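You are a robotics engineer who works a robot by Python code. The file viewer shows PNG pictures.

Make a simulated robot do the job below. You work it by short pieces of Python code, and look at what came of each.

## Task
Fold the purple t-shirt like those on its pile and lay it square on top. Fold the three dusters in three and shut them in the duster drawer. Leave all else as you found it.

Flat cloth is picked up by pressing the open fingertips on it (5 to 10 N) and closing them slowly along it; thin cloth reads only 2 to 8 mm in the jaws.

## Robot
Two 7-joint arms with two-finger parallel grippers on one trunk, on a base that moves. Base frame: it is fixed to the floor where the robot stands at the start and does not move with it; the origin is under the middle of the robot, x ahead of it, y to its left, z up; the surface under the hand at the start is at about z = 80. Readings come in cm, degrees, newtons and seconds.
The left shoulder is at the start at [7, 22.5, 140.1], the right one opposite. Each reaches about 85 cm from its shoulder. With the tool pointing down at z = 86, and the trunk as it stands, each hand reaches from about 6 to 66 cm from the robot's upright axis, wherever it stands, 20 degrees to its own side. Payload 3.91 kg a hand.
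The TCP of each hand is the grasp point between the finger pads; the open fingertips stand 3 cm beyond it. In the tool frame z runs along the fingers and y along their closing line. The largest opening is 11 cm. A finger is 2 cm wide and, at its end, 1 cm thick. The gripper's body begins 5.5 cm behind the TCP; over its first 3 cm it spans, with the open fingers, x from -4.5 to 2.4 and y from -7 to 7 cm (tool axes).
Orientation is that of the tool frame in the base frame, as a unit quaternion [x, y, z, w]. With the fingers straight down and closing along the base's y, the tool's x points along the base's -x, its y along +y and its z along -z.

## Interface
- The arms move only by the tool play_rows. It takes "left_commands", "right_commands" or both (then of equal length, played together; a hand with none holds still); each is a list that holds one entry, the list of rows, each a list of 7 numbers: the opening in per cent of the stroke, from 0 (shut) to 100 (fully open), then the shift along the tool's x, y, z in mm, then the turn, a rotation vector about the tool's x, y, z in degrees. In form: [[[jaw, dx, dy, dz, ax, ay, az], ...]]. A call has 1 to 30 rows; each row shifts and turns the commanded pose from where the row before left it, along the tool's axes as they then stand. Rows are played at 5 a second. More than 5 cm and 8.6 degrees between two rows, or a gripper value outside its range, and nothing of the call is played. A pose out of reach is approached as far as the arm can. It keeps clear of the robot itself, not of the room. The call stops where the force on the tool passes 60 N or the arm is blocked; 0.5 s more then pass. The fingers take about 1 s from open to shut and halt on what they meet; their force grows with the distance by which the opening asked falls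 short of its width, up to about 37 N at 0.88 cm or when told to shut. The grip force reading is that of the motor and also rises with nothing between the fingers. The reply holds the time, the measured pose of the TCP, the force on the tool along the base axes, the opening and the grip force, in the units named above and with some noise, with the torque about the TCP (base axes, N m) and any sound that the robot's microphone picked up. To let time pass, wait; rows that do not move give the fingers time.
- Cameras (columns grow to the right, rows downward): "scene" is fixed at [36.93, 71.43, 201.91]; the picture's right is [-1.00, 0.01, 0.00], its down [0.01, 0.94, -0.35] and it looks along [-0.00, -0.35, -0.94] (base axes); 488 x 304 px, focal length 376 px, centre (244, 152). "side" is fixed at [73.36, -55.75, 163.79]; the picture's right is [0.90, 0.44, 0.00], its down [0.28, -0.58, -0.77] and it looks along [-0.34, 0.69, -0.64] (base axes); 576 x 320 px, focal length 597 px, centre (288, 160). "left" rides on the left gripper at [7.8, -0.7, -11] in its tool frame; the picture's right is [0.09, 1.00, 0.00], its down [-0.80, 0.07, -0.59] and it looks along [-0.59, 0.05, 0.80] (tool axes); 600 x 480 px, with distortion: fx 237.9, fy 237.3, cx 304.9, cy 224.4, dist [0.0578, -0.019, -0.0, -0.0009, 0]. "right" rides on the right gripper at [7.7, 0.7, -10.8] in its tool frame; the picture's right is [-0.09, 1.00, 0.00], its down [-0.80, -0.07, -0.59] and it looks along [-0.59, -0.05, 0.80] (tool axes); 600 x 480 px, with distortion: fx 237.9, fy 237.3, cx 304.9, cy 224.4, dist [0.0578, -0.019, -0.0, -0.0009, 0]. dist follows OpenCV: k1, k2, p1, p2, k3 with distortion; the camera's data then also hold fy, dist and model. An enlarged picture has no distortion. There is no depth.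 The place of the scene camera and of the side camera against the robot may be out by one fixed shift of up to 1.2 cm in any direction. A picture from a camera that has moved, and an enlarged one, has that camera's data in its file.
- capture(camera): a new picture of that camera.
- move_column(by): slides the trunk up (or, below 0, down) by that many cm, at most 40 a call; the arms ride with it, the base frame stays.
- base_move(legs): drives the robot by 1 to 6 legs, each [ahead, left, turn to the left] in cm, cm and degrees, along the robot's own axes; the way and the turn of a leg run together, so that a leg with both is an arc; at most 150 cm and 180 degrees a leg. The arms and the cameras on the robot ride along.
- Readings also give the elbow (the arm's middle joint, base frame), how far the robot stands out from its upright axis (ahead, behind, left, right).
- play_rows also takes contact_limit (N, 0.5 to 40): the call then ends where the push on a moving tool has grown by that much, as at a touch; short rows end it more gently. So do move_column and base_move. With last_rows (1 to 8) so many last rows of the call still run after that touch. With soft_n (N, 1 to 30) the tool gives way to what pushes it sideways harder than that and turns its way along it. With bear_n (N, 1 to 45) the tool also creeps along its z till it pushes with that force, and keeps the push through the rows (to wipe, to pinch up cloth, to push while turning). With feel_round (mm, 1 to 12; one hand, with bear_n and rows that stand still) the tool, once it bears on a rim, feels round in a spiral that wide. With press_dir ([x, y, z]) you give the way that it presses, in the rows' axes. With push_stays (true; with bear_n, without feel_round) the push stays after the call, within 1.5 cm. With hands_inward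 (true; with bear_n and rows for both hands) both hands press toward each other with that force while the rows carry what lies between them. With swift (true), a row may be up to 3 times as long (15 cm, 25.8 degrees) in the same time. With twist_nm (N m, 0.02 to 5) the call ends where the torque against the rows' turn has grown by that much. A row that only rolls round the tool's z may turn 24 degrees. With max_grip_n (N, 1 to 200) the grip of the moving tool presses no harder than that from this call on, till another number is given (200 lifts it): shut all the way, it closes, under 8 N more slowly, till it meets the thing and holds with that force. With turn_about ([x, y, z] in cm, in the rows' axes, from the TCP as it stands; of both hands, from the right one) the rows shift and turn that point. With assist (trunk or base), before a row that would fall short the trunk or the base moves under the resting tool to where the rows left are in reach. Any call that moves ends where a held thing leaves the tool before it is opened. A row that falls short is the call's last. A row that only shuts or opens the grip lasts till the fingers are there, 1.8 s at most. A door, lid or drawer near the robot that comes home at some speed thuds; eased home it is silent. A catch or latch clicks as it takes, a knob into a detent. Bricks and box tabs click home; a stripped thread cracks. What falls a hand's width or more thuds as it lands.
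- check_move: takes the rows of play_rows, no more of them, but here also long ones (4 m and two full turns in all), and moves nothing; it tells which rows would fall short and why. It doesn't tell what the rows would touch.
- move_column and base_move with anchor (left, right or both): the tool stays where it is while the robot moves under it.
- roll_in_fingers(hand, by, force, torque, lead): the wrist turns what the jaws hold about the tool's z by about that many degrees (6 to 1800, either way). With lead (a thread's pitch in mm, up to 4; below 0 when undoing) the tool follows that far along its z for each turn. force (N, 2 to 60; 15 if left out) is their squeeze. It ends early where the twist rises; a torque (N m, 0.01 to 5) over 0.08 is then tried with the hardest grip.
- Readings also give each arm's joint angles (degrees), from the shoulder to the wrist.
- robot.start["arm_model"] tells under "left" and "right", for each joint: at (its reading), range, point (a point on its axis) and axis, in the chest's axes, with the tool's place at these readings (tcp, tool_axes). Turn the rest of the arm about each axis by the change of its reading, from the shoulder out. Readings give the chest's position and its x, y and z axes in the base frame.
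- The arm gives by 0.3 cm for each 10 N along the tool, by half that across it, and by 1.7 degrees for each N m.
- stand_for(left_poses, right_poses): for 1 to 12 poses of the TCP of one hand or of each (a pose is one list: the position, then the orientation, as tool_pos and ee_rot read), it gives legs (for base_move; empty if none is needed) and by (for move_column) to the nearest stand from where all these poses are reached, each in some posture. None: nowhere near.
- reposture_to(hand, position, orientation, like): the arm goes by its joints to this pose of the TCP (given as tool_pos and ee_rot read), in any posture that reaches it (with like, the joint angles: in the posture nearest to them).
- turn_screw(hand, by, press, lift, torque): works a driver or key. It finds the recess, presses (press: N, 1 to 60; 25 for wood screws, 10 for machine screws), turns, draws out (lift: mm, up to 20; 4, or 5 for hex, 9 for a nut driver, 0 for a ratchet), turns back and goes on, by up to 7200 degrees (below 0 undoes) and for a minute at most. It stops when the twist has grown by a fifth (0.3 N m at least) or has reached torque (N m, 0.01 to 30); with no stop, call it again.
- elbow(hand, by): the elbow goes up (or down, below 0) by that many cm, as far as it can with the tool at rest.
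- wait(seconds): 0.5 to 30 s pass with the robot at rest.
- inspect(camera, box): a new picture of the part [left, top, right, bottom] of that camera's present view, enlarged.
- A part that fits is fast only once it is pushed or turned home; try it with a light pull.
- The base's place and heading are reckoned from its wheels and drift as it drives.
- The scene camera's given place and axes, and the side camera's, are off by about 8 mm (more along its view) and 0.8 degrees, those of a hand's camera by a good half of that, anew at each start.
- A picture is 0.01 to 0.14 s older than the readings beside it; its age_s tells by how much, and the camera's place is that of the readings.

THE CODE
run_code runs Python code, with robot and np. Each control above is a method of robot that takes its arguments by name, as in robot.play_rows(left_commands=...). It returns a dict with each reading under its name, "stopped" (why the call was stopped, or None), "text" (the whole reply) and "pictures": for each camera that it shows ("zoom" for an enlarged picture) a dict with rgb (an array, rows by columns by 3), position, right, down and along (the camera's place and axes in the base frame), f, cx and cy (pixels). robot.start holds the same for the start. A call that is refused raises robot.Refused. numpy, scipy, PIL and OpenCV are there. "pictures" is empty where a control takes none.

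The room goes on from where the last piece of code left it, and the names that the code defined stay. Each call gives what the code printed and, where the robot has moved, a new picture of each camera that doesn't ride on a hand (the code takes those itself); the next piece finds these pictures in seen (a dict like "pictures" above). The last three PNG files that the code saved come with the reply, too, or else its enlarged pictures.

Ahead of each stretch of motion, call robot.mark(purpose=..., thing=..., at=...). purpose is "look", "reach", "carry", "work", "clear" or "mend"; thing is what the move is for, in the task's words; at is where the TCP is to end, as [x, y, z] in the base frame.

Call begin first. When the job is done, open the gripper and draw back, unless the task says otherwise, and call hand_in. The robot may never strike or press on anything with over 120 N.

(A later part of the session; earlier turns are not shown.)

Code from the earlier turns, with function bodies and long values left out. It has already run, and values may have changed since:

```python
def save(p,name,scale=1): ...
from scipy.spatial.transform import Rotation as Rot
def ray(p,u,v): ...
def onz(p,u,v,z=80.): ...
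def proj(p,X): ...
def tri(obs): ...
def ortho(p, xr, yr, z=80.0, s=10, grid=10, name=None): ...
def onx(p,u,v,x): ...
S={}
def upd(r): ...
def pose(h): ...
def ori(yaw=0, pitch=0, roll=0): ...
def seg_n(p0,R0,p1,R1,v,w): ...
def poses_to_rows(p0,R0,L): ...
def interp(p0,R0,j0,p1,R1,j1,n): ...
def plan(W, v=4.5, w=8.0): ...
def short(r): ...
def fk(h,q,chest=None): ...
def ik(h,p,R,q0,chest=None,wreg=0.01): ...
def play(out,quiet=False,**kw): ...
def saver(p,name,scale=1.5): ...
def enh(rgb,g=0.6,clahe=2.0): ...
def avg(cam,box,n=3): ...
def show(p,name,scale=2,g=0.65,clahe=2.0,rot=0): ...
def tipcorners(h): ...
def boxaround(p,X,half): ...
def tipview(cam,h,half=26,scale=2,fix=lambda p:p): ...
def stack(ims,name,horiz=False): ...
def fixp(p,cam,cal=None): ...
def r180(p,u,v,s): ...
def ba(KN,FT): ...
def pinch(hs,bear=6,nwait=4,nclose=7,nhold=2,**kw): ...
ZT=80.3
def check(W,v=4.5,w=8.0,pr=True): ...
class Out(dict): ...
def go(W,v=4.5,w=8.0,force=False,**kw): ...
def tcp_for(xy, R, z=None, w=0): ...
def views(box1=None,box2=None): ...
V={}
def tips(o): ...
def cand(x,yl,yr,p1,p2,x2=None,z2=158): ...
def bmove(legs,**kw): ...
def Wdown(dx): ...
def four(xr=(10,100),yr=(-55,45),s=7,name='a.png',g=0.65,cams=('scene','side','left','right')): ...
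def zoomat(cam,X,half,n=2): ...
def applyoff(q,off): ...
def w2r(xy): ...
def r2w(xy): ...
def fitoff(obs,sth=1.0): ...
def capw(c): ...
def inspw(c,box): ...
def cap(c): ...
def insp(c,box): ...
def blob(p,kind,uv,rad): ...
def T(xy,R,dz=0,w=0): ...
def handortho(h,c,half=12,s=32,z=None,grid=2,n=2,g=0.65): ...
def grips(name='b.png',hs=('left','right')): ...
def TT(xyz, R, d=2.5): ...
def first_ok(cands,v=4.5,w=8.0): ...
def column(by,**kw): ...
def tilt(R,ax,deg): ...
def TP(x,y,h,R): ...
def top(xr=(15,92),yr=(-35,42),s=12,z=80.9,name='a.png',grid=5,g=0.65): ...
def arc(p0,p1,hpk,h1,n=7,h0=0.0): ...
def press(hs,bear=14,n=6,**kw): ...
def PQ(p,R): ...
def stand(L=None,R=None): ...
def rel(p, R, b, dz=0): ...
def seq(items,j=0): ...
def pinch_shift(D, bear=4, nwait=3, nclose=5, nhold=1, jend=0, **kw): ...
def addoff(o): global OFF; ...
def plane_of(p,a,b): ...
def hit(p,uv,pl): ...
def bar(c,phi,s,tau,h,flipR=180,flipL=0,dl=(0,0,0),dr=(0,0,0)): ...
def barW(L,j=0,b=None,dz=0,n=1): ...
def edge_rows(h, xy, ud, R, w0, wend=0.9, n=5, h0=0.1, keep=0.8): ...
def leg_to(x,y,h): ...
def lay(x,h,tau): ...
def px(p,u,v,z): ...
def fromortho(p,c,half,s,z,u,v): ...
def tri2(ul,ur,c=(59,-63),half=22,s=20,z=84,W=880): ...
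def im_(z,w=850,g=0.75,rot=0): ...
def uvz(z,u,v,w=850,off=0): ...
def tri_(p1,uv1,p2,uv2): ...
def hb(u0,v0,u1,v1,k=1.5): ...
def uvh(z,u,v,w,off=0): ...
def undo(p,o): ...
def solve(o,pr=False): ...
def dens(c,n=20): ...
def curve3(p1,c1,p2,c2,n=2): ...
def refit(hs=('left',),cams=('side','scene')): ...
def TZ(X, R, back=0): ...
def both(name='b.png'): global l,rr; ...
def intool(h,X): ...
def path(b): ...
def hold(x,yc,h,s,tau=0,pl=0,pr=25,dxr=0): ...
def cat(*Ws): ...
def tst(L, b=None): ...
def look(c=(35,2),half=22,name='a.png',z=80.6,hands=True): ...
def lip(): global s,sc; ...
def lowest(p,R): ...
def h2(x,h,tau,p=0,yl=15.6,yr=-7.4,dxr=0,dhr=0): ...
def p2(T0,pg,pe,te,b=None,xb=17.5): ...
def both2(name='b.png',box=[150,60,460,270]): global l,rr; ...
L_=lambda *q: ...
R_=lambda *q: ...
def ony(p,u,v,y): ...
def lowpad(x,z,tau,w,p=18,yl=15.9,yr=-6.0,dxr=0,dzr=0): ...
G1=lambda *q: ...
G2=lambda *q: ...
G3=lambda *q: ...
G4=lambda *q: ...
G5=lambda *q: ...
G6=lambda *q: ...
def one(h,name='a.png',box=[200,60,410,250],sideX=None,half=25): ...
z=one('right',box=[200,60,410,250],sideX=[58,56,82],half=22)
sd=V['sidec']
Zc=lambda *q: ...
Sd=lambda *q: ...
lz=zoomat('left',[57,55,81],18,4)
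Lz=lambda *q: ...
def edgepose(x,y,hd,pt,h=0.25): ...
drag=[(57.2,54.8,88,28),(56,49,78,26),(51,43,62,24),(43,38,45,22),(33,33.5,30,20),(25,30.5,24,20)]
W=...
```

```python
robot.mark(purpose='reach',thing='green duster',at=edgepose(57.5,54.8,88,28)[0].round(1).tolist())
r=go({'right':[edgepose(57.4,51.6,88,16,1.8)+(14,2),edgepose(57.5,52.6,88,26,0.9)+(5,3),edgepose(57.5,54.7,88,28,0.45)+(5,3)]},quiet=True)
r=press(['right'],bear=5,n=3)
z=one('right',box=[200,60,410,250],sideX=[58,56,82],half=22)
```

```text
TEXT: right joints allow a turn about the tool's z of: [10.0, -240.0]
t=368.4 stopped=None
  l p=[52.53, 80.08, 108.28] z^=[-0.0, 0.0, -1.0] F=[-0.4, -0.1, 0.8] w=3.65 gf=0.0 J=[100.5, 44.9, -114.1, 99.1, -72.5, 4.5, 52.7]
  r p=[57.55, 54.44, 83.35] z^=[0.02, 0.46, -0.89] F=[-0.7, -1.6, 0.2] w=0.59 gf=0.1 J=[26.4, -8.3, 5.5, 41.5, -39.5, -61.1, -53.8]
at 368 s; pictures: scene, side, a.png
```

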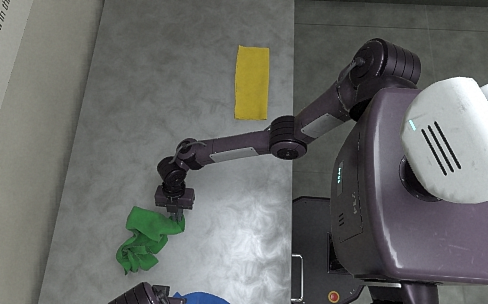

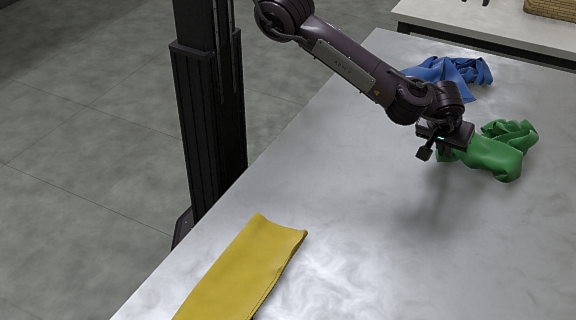

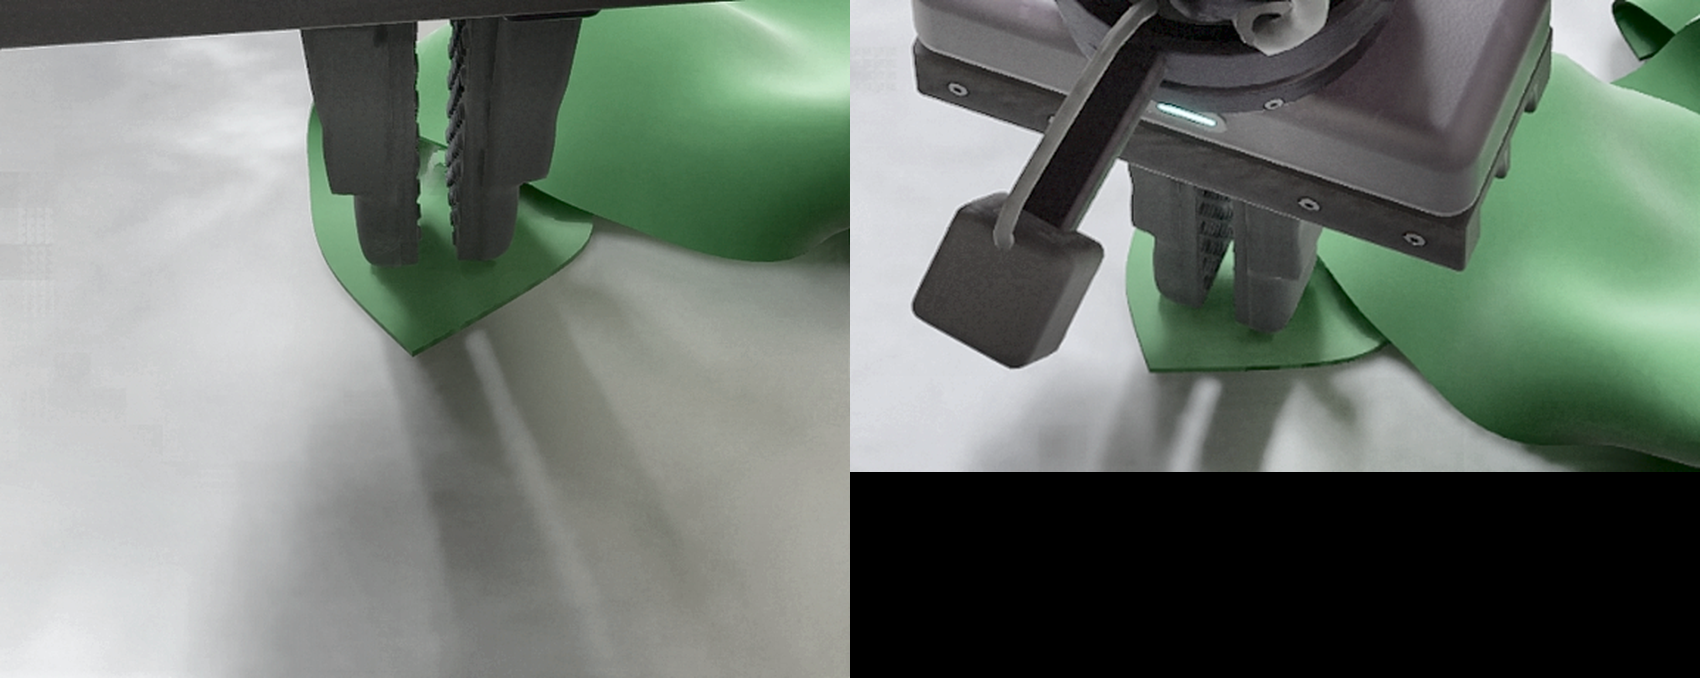

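```python
p,Rc=pose('right'); e=p+Rc.apply([1,0,3]); print(e); h0=e[2]-ZT
robot.mark(purpose='carry',thing='green duster',at=edgepose(25,30.5,24,20)[0].round(1).tolist())
drag=[(56.2,49,78,27),(51,43,62,25),(43,38,45,24),(33,33.5,30,24),(26,31,24,24)]
W={'right':[(p,Rc,5,4)]+[edgepose(*d,h0)+(5,) for d in drag]}
r=go(W,v=2.5,w=6,bear_n=5)
z=one('right',box=[200,60,410,250],sideX=[33,34,82],half=70)
top((14,62),(10,62),s=18,z=80.6,name='b.png',grid=2)
```

```text
[57.56920444 54.946642   80.2286309 ]
t=373.5 stopped=None
  l p=[52.44, 80.19, 108.29] z^=[-0.0, 0.0, -1.0] F=[1.4, 0.7, 1.6] w=3.65 gf=0.1 J=[100.3, 44.2, -114.2, 98.1, -72.5, 4.7, 52.5]
  r p=[26.64, 32.05, 83.25] z^=[0.41, 0.17, -0.9] F=[8.1, 2.5, 43.9] w=0.57 gf=0.0 J=[-45.4, -11.0, 24.3, 108.9, -36.8, -37.1, -18.3]
  TEXT: right joints allow a turn about the tool's z of: [0.0, -220.0] | the right upper arm leant on something, up to 25 N
at 374 s; pictures: scene, side, a.png, b.png
```

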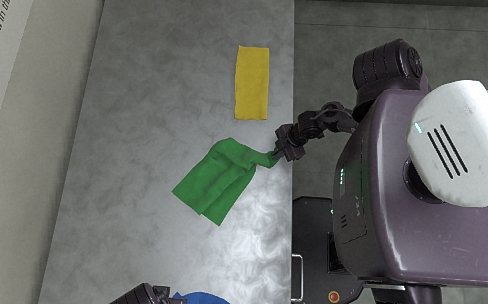

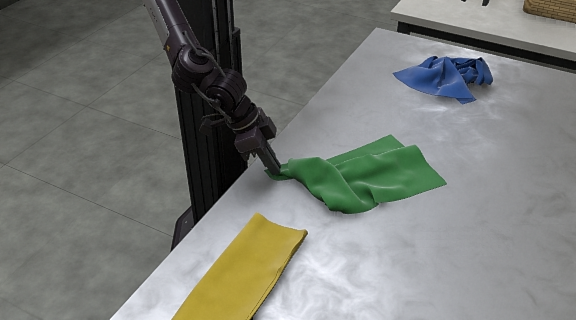

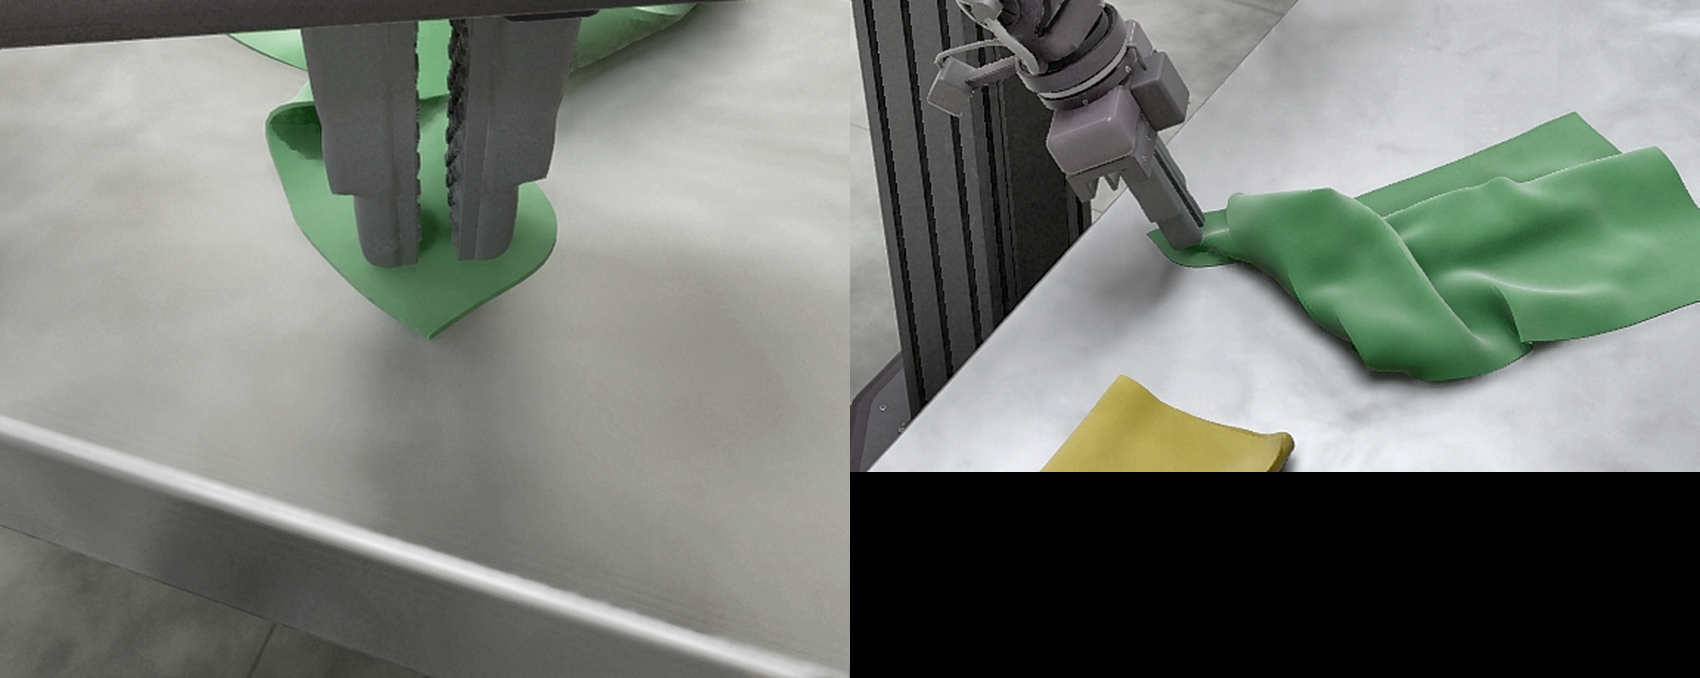

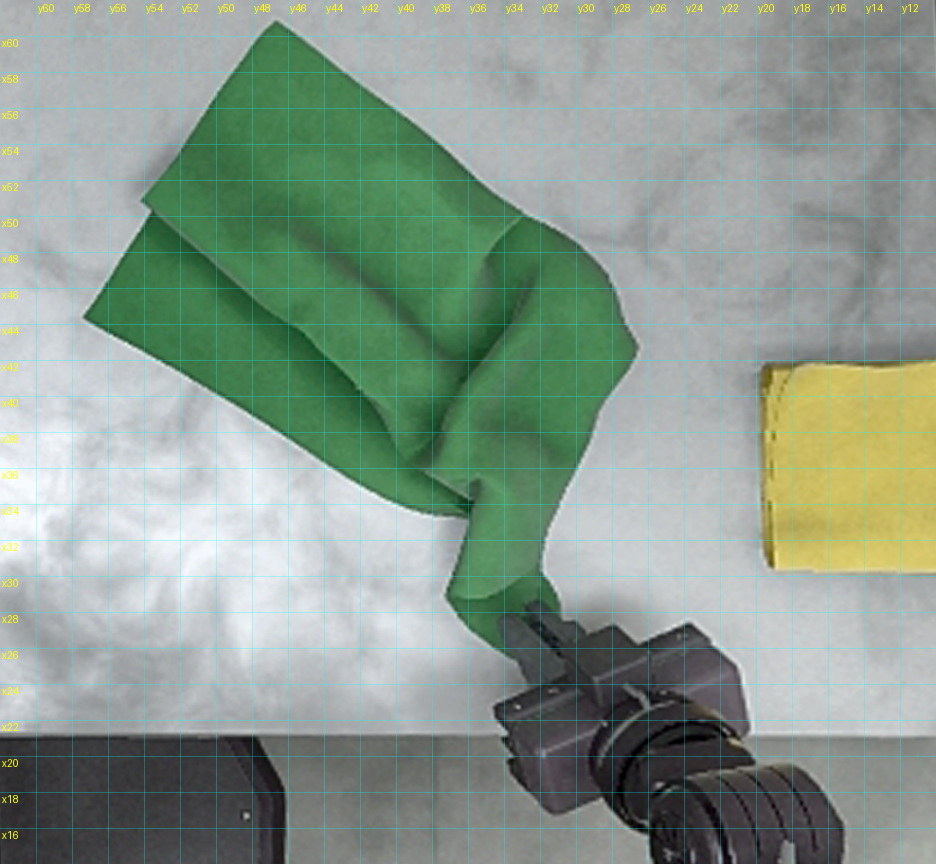

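```python
print(S['right_elbow'] if 'right_elbow' in S else [k for k in S if 'elbow' in k])
robot.mark(purpose='mend',thing='green duster',at=pose('right')[0].round(1).tolist())
r=upd(robot.elbow(hand='right',by=8)); print(short(r)); print(r['text'][-400:])
```

```text
[-9.0, 39.8, 118.0]
t=375.9 stopped=None
  l p=[52.49, 80.1, 108.3] z^=[-0.0, 0.0, -1.0] F=[1.1, 0.7, 0.8] w=3.65 gf=0.1 J=[100.3, 44.4, -114.2, 98.2, -72.4, 4.8, 52.3]
  r p=[26.64, 32.05, 83.26] z^=[0.4, 0.17, -0.9] F=[4.3, -2.6, 46.6] w=0.57 gf=0.0 J=[-34.6, 60.9, -37.8, 110.8, 6.3, -26.3, 41.3]
-0.11, 0.09]
right_grip_width: 0.57
right_gripper_force: 0.0
right_joint angles: [-34.6, 60.9, -37.8, 110.8, 6.3, -26.3, 41.3]
right_elbow: [3.1, 9.2, 126.3]
trunk travel left (down, up): [-89.6, 4.4]
robot x, y, heading: [3.53, 57.31, -0.0]
stands out: [54.0, 26.0, 50.0, 56.0]
chest position: [4.0, 57.53, 140.08]
chest axes: [[1.0, -0.0011, -0.0015], [0.0011, 1.0, -0.0013], [0.0015, 0.0013, 1.0]]
at 376 s; pictures: scene, side
```

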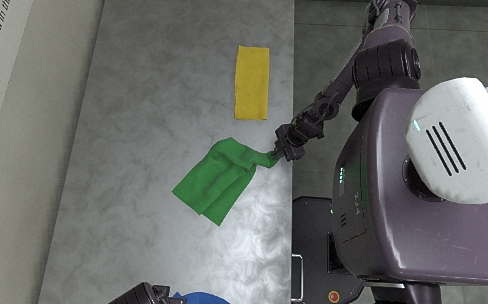

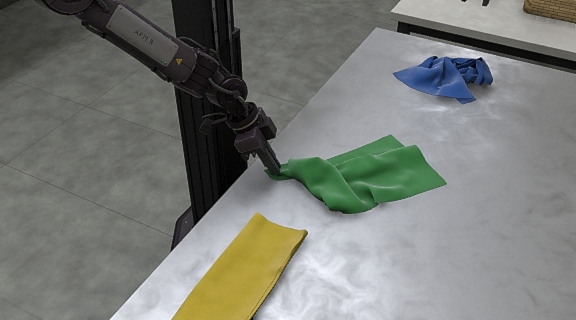

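```python
r=upd(robot.play_rows(right_commands=[[[5,0,0,-4,0,0,0],[5,0,0,-4,0,0,0],[5,0,0,0,0,0,0],[5,0,0,0,0,0,0],[5,0,0,0,0,0,0],[5,0,0,0,0,0,0]]],bear_n=4)); print(short(r)); print(r.get('right_mean force'))
print([l for l in r['text'].split('\n') if 'lean' in l or 'elbow' in l])
z=one('right',box=[200,60,410,250],sideX=[27,32,82],half=30)
```

```text
t=377.2 stopped=None
  l p=[52.5, 79.98, 108.38] z^=[-0.0, 0.0, -1.0] F=[-0.8, 0.4, 2.2] w=3.65 gf=0.1 J=[100.5, 44.6, -114.1, 98.5, -72.6, 4.7, 52.5]
  r p=[25.34, 31.57, 83.3] z^=[0.38, 0.17, -0.91] F=[0.9, 0.5, 7.9] w=0.59 gf=0.0 J=[-36.2, 62.4, -37.8, 111.8, 6.4, -26.5, 42.1]
[0.58, 0.61, 7.95]
['left_elbow: [33.2, 99.6, 143.4]', 'right_elbow: [3.2, 8.8, 127.1]']
at 377 s; pictures: scene, side, a.png
```

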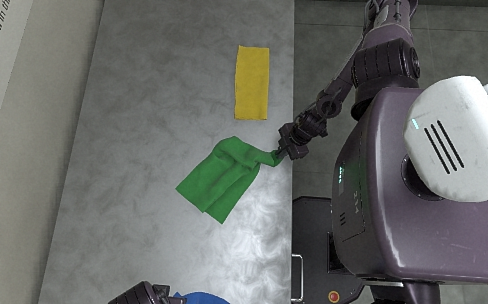

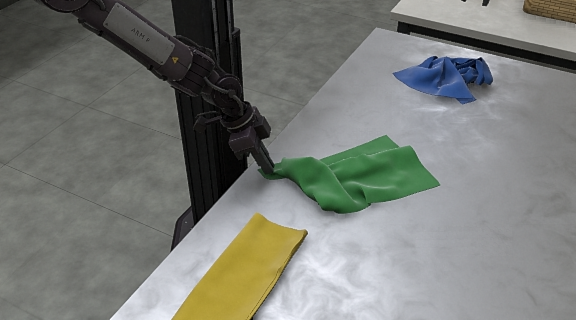

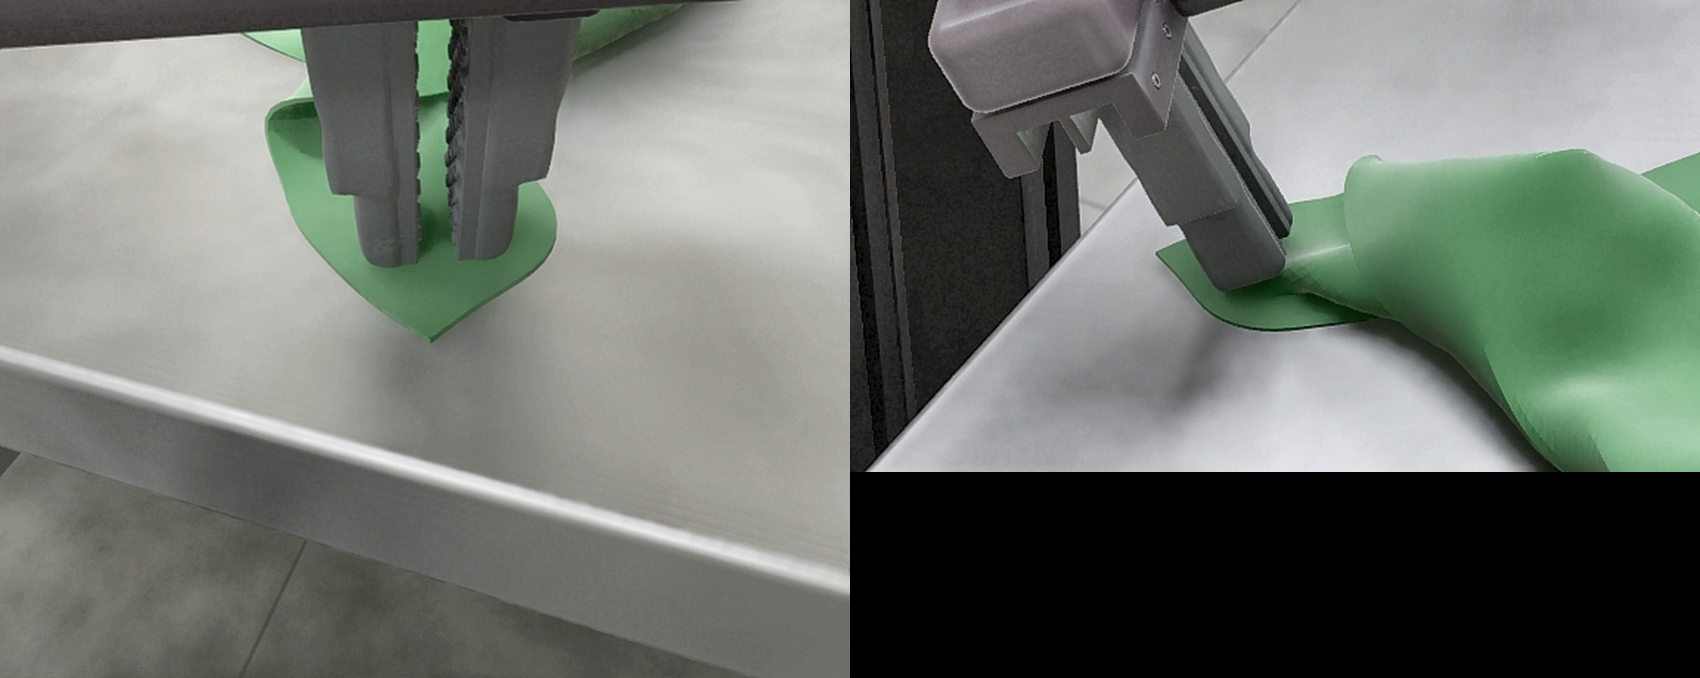

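```python
p,Rc=pose('right'); e=p+Rc.apply([1,0,3]); print(e.round(2))
sd=V['sidec']; Atip=tri([(z,)+uvh(z,432,342,850),(sd,)+uvz(sd,1157,254,850,850)]); print(Atip)
print('table edge',np.round([onz(z,*uvh(z,u,v,850),80.2) for u,v in[(100,390),(420,482),(700,562)]],2).tolist())
d=np.array([21.9-e[0],-1.3,0]); At=Atip[0]+d; print('tip after',At.round(2))
def Rlip(tau,hd): return Rot.from_euler('z',hd,degrees=True)*tilt(ori(90),[0,-1,0],tau)
for tau in (55,62):
    Rq=Rlip(tau,22); u=np.array([np.cos(np.radians(22)),np.sin(np.radians(22)),0])
    g=At+u*2.0
    W={'right':[(p+d,Rc,5,3),(p+d+[-1,-0.4,3],Rc,20),(TZ([g[0]-4.2*u[0],g[1]-4.2*u[1],82.6],Rq),Rq,36),(TZ([g[0],g[1],81],Rq),Rq,36),(TP(26,33,10,ori(100,10)),ori(100,10),0),(TP(42,44,39,ori(90)),ori(90),0)]}
    check(W)
```

```text
[25.65 31.71 80.16]
(array([23.5110898 , 31.33296809, 80.26845344]), [np.float64(0.181917725243597), np.float64(0.18191772524361827)])
table edge [[21.06, 35.53, 80.2], [21.07, 30.52, 80.2], [21.08, 27.05, 80.2]]
tip after [19.76 30.03 80.27]
CHECK: every row is in reach
CHECK: every row is in reach
at 377 s; pictures: scene, side
```

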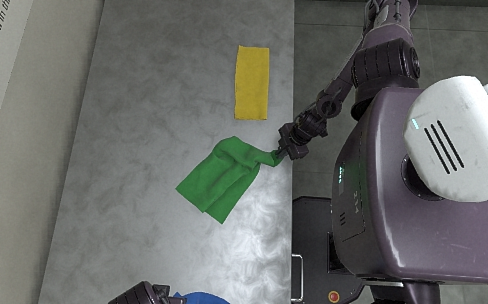

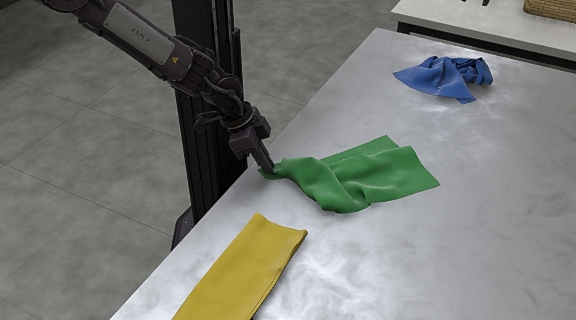

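```python
d=np.array([21.45-e[0],-1.4,0.05]); At=Atip[0]+d; Rq=Rlip(60,20); u=np.array([np.cos(np.radians(20)),np.sin(np.radians(20)),0]); g=At+u*2.0
robot.mark(purpose='carry',thing='green duster',at=(p+d).round(1).tolist())
r=go({'right':[(p+d,Rc,5,5)]},quiet=True)
p,Rc=pose('right'); print(short(r))
robot.mark(purpose='reach',thing='green duster',at=TZ([g[0],g[1],81],Rq).round(1).tolist())
r=go({'right':[(p+[-0.6,-0.2,3],Rc,12,2),(TZ([g[0]-4.6*u[0],g[1]-4.6*u[1],82.4],Rq),Rq,36)]})
z=one('right',box=[200,60,410,250],sideX=[21,30,81],half=30)
top((14,34),(20,42),s=36,z=80.5,name='b.png',grid=1)
```

```text
TEXT: right joints allow a turn about the tool's z of: [190.0, -220.0]
t=378.6 stopped=None
  l p=[52.49, 79.94, 108.36] z^=[-0.0, 0.0, -1.0] F=[-0.5, 0.4, 2.1] w=3.65 gf=0.1 J=[100.4, 44.6, -114.1, 98.5, -72.5, 4.7, 52.4]
  r p=[21.04, 30.08, 83.3] z^=[0.38, 0.17, -0.91] F=[-0.2, 0.1, 3.2] w=0.59 gf=0.1 J=[-42.9, 65.7, -39.2, 112.2, 13.9, -22.5, 40.7]
t=381.9 stopped=None
  l p=[52.5, 79.92, 108.33] z^=[-0.0, 0.0, -1.0] F=[-0.5, 0.8, 2.4] w=3.65 gf=0.2 J=[100.4, 44.5, -114.2, 98.3, -72.5, 4.8, 52.3]
  r p=[14.32, 28.18, 83.78] z^=[0.81, 0.29, -0.5] F=[0.7, -2.2, 0.1] w=4.0 gf=0.0 J=[-43.4, 51.6, -58.1, 83.3, 58.5, 24.2, -44.6]
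  TEXT: right joints allow a turn about the tool's z of: [290.0, -130.0]
at 382 s; pictures: scene, side, a.png, b.png
```

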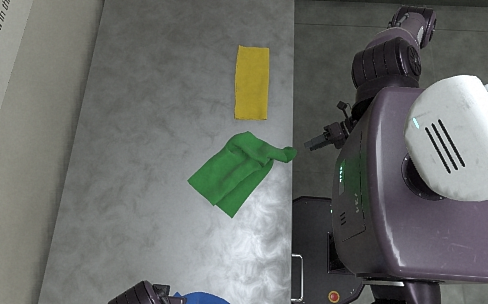

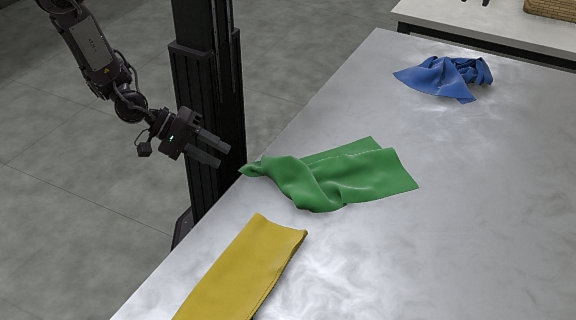

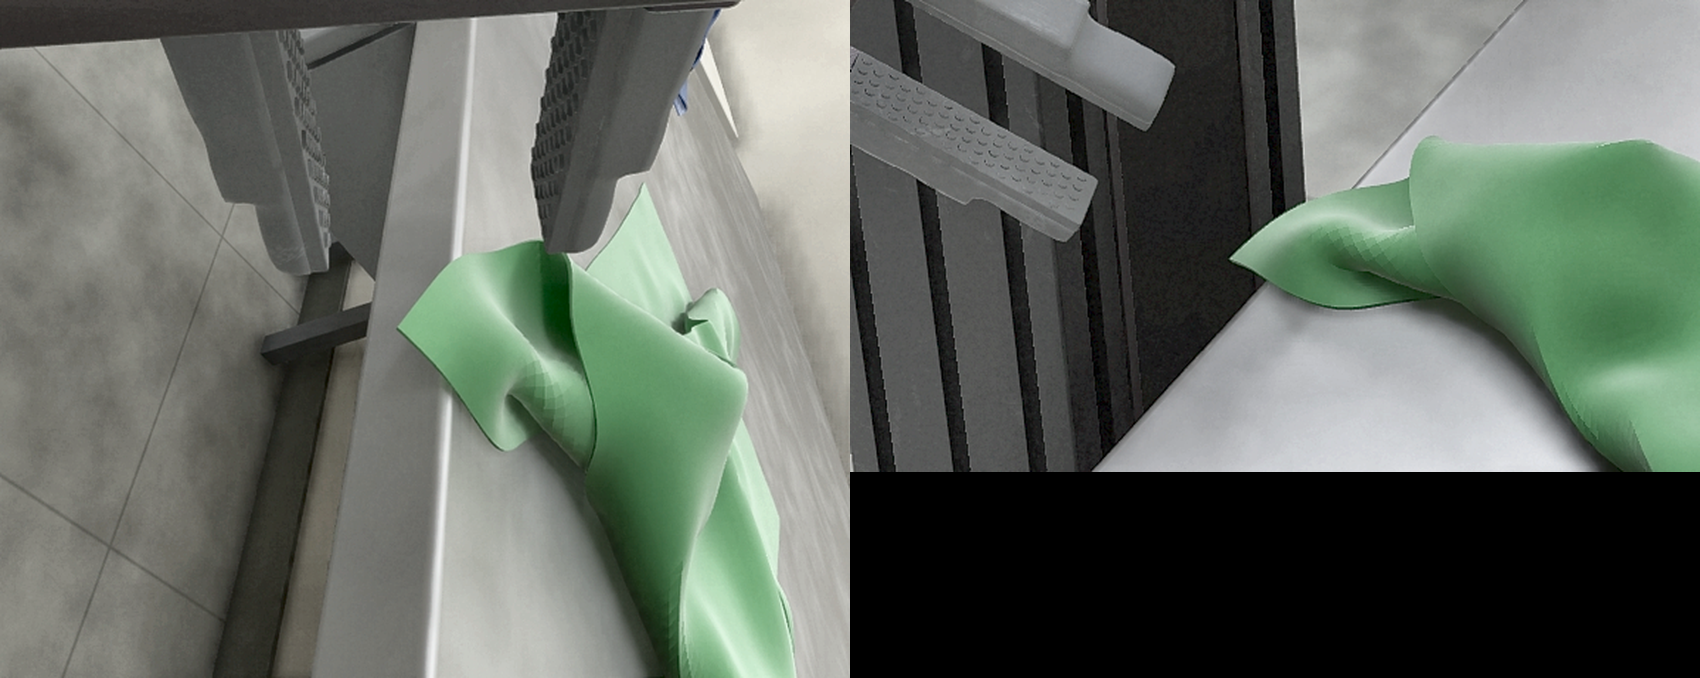

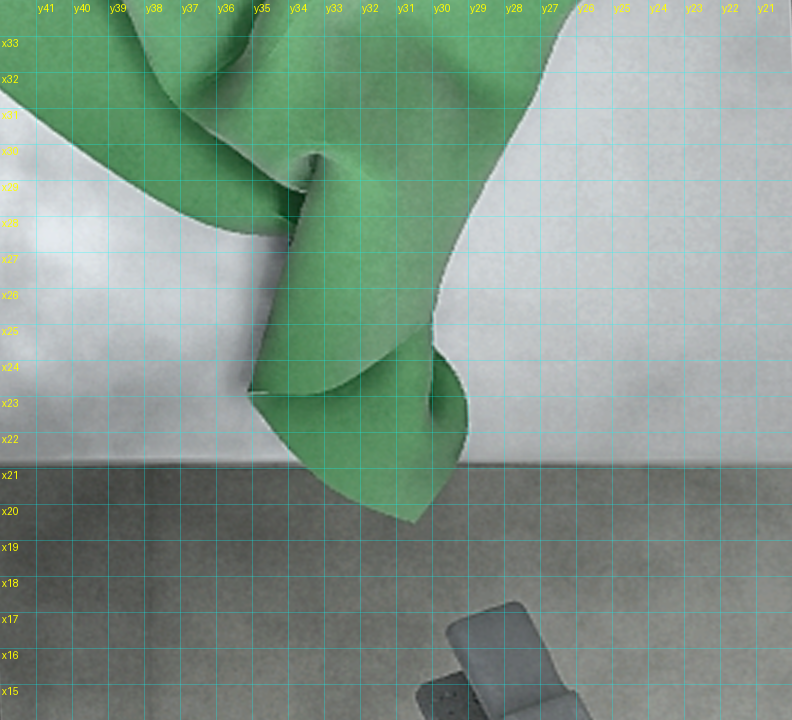

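```python
def lp(x,y,z,R,w,sgn=None):
    n=R.apply([0,1,0]); n=n if n[2]>0 else -n
    return (TZ(np.array([x,y,z])+n*w/2,R),R,w/11*100)
Rq=Rlip(62,18)
W={'right':[lp(18.3,30.4,79.2,Rq,3.2)+(3,),lp(20.45,31.0,79.4,Rq,3.0)+(3,),lp(20.6,31.1,81.2,Rq,2.2)+(3,),lp(21.6,31.3,81.45,Rq,1.7)+(3,)]}
r=go(W,v=2)
z=one('right',box=[230,100,380,230],sideX=[21,31,81],half=22)
```

```text
t=385.5 stopped=None
  l p=[52.51, 79.94, 108.32] z^=[-0.0, 0.0, -1.0] F=[-0.7, 0.6, 2.3] w=3.65 gf=0.2 J=[100.4, 44.5, -114.2, 98.3, -72.5, 4.7, 52.4]
  r p=[19.56, 30.63, 83.51] z^=[0.84, 0.27, -0.47] F=[0.5, 0.3, -0.4] w=1.61 gf=0.0 J=[-38.5, 49.3, -57.2, 85.9, 55.1, 20.4, -47.7]
  TEXT: right joints allow a turn about the tool's z of: [290.0, -130.0]
at 386 s; pictures: scene, side, a.png
```

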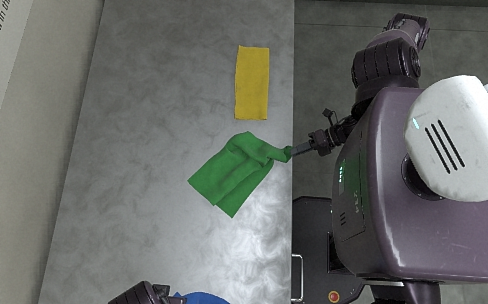

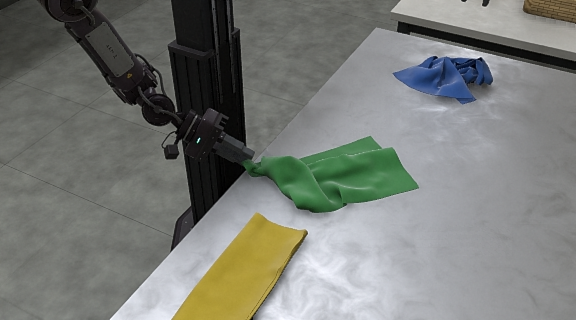

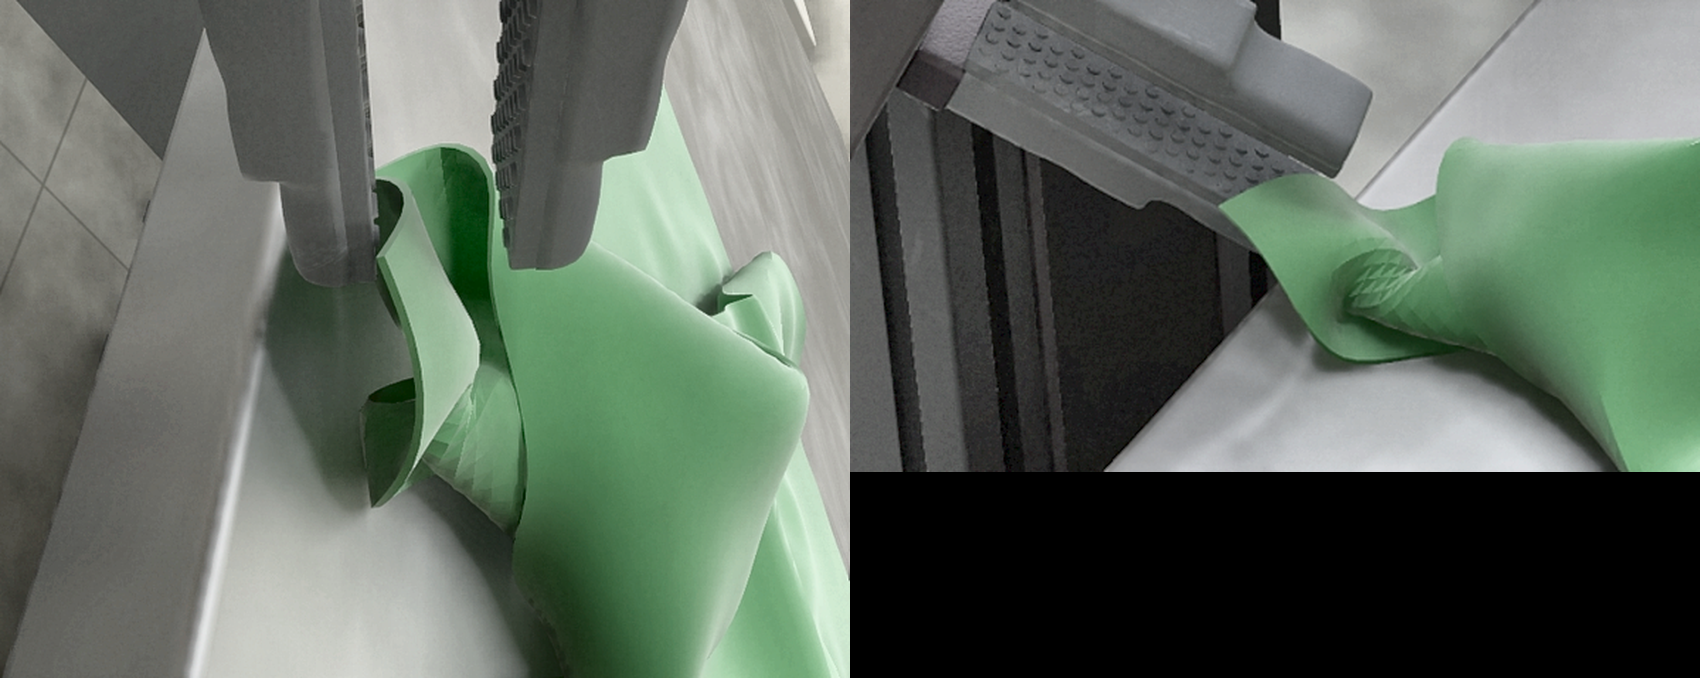

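```python
a=lp(21.9,31.15,81.35,Rq,0.2)
r=go({'right':[a[:2]+(0,4),a[:2]+(0,5)]},max_grip_n=14)
z=one('right',box=[230,100,380,230],sideX=[21,31,81],half=22)
```

```text
t=387.6 stopped=None
  l p=[52.51, 79.94, 108.31] z^=[-0.0, 0.0, -1.0] F=[-0.9, 0.7, 2.2] w=3.65 gf=0.1 J=[100.4, 44.5, -114.2, 98.3, -72.5, 4.7, 52.4]
  r p=[19.38, 30.33, 82.84] z^=[0.84, 0.27, -0.47] F=[0.3, -1.1, 0.1] w=0.2 gf=15.0 J=[-38.0, 48.8, -57.1, 84.1, 54.5, 21.2, -47.0]
  TEXT: right joints allow a turn about the tool's z of: [290.0, -130.0]
at 388 s; pictures: scene, side, a.png
```

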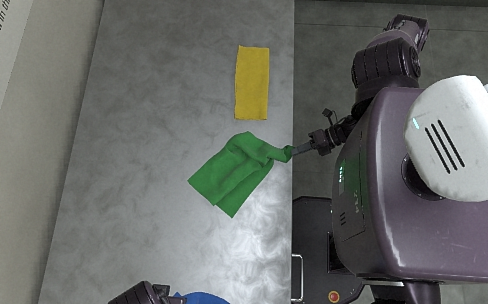

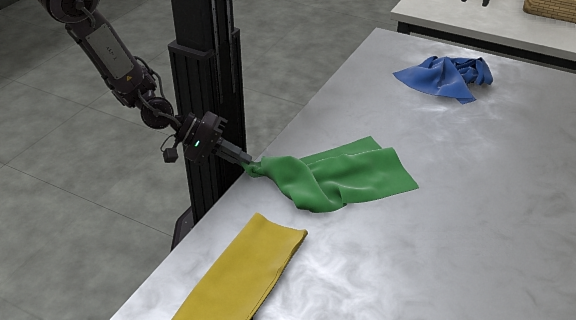

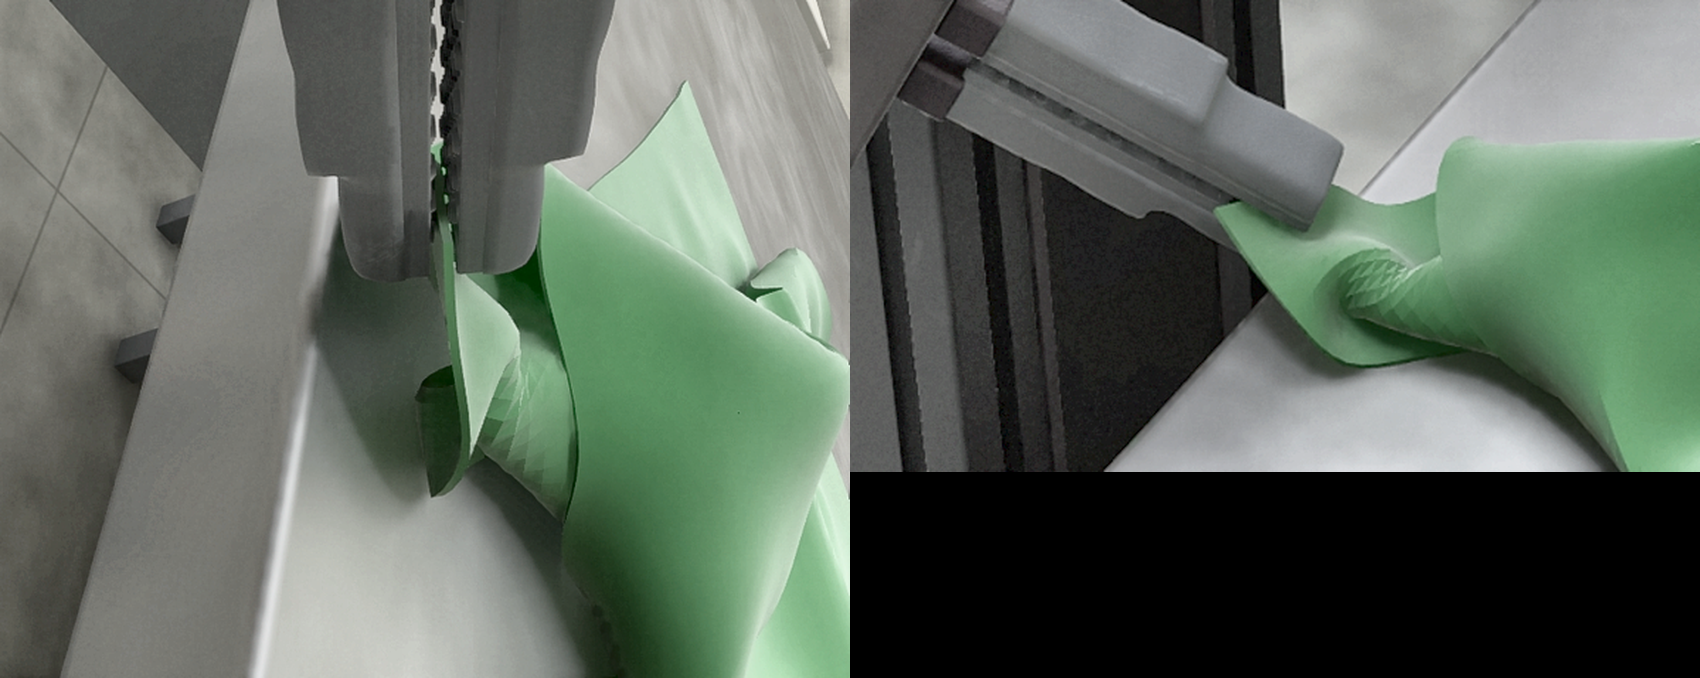

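```python
def firstok(Ws):
    for W in Ws:
        if check(W,pr=False): return W
    raise RuntimeError('none')
Ws=[]
for hz,pp in[(46,15),(46,5),(44,15),(44,0),(42,10),(40,0)]:
    Rm=Rlip(35,12); Rf=ori(90,pp)
    W={'right':[(TP(28,35,12,Rm),Rm,0),(TP(49,50,hz,Rf),Rf,0)]}; print(hz,pp,check(W,pr=False)); Ws.append(W)
W=firstok(Ws)
robot.mark(purpose='carry',thing='green duster',at=W['right'][-1][0].round(1).tolist())
r=go(W,v=3.5)
s=avg('side',[300,0,520,200],2); l=cap('left'); rr=cap('right')
stack([im_(s,700,0.6),im_(l,600,0.6,180),im_(rr,600,0.6,180)],'a.png',True)
```

```text
46 15 False
46 5 False
44 15 False
44 0 False
42 10 False
40 0 True
t=393.5 stopped=None
  l p=[52.54, 80.09, 108.28] z^=[-0.0, 0.0, -1.0] F=[0.7, 0.5, 2.3] w=3.65 gf=0.1 J=[101.0, 44.8, -114.6, 99.2, -72.3, 4.7, 52.8]
  r p=[49.0, 50.07, 123.29] z^=[-0.0, 0.0, -1.0] F=[-0.9, -0.2, 0.4] w=0.2 gf=15.6 J=[121.9, 24.2, -110.2, 105.0, -76.0, 26.1, 78.7]
  TEXT: right joints allow a turn about the tool's z of: [90.0, -270.0]
at 394 s; pictures: scene, side, a.png
```

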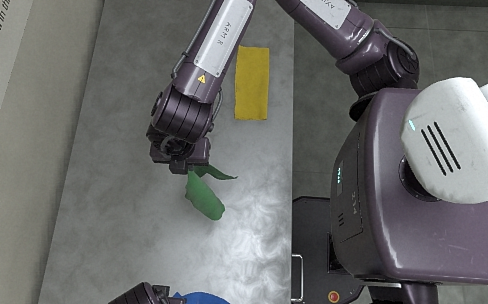

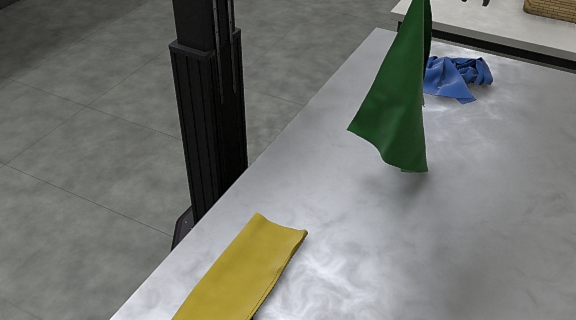

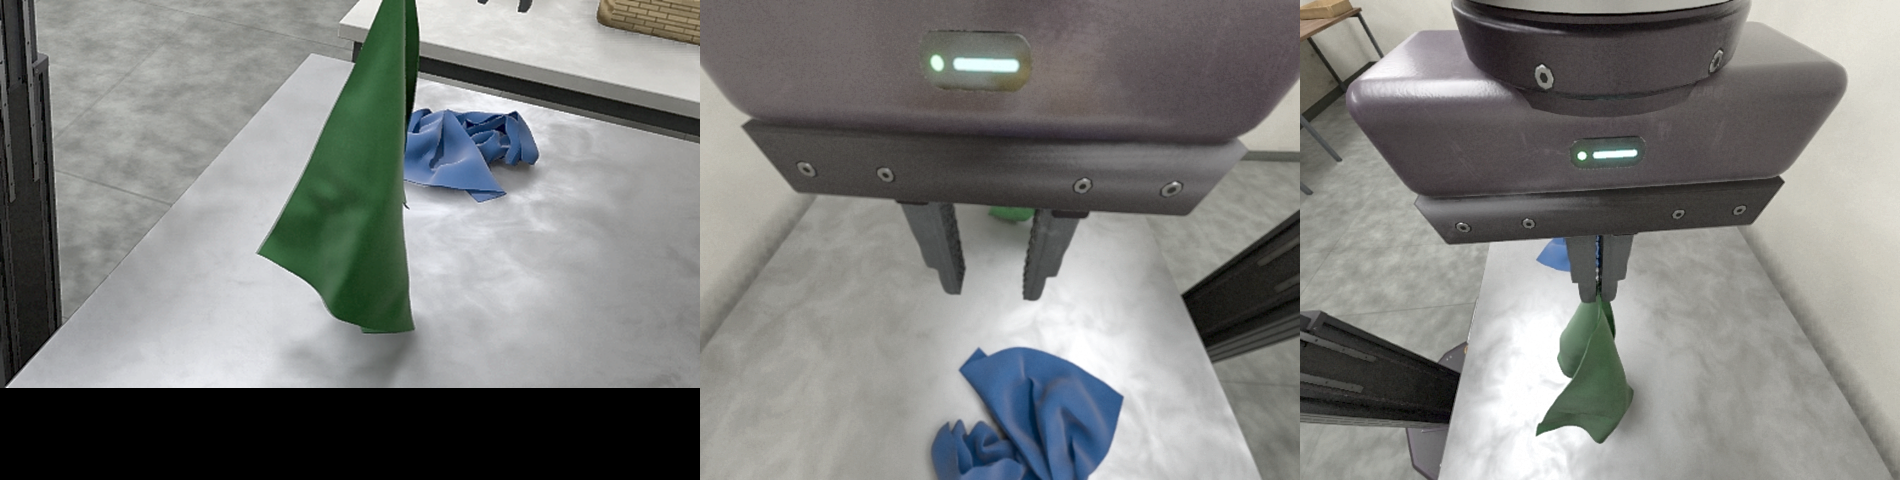

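```python
robot.mark(purpose='carry',thing='green duster',at=[42,31.5,123.3])
r=bmove([leg_to(-3.7,38.5,0)])
c=pose('right')[0]
s=zoomat('side',[c[0],c[1],100],120,3); sc=zoomat('scene',[c[0],c[1],98],45,3); rr=avg('right',hb(330,380,570,700),3)
stack([im_(s,900,0.55),im_(rr,560,0.55,180)],'a.png',True); im_(sc,900,0.55).save('b.png')
```

```text
t=395.7 stopped=None
  l p=[45.21, 60.66, 108.4] z^=[0.0, 0.01, -1.0] F=[0.7, -0.5, 1.5] w=3.65 gf=0.1 J=[101.0, 44.8, -114.6, 99.2, -72.3, 4.7, 52.9]
  r p=[41.64, 30.64, 123.34] z^=[0.0, 0.0, -1.0] F=[-1.7, 0.9, -1.3] w=0.2 gf=14.6 J=[122.0, 24.1, -110.2, 104.8, -76.2, 26.2, 78.6]
  base [-3.29, 38.31, -0.2] chest [-2.99, 38.13, 140.04]
at 396 s; pictures: scene, side, a.png, b.png
```

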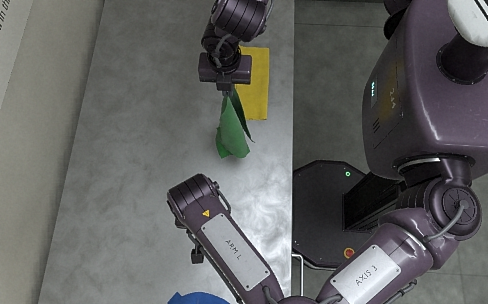

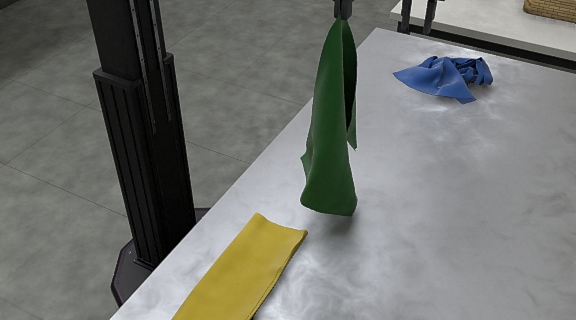

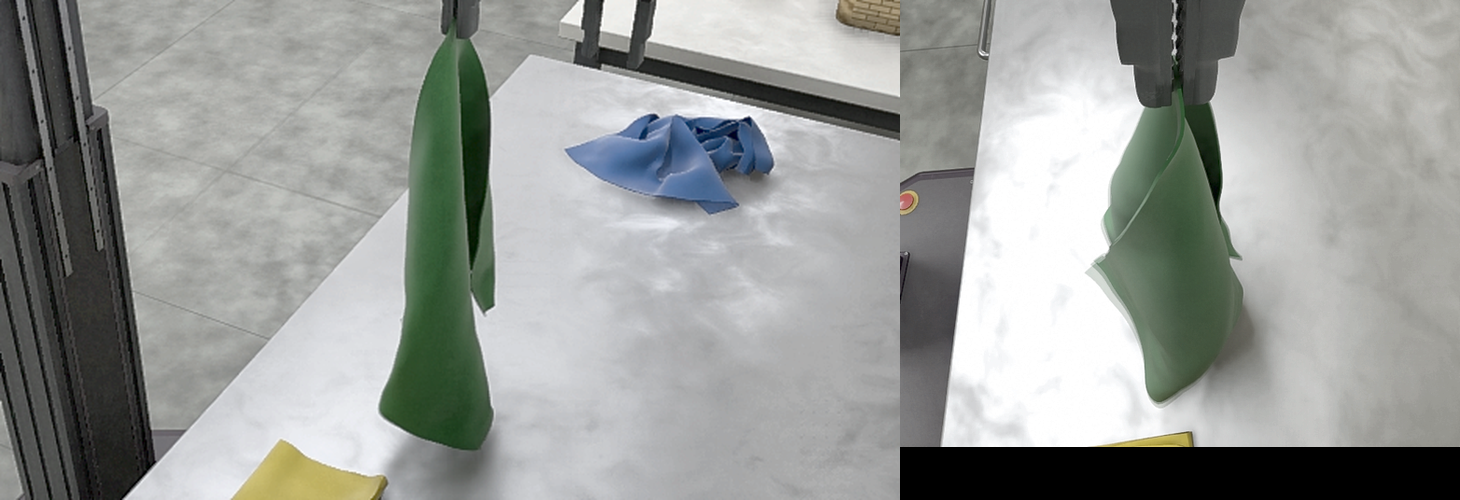

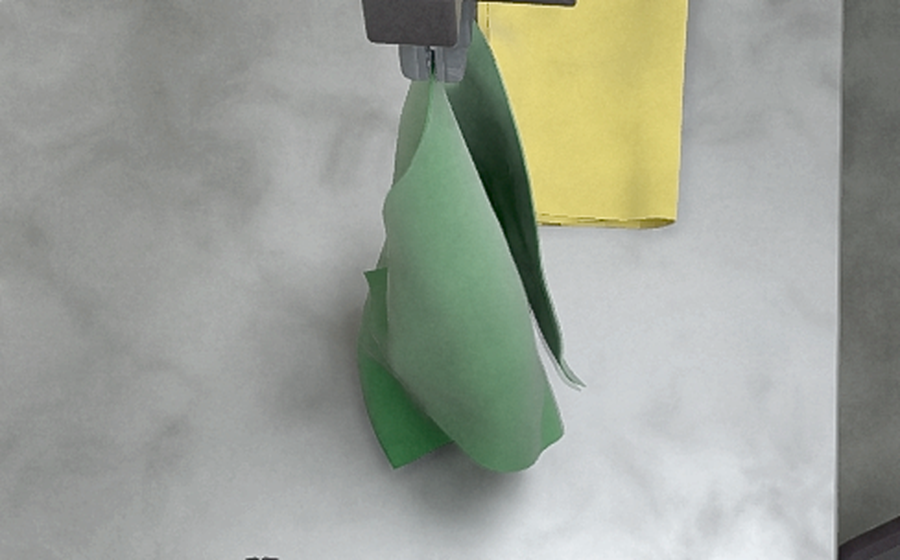

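```python
import time; time.sleep(2.5)
s=zoomat('side',[c[0]+1,c[1],97],75,1); sc=zoomat('scene',[c[0],c[1],96],36,1); rr=avg('right',hb(360,400,540,680),1)
stack([im_(s,1000,0.5),im_(rr,480,0.5,180)],'a.png',True); im_(sc,1000,0.5).save('b.png')
```

```text
at 399 s; pictures: a.png, b.png
```

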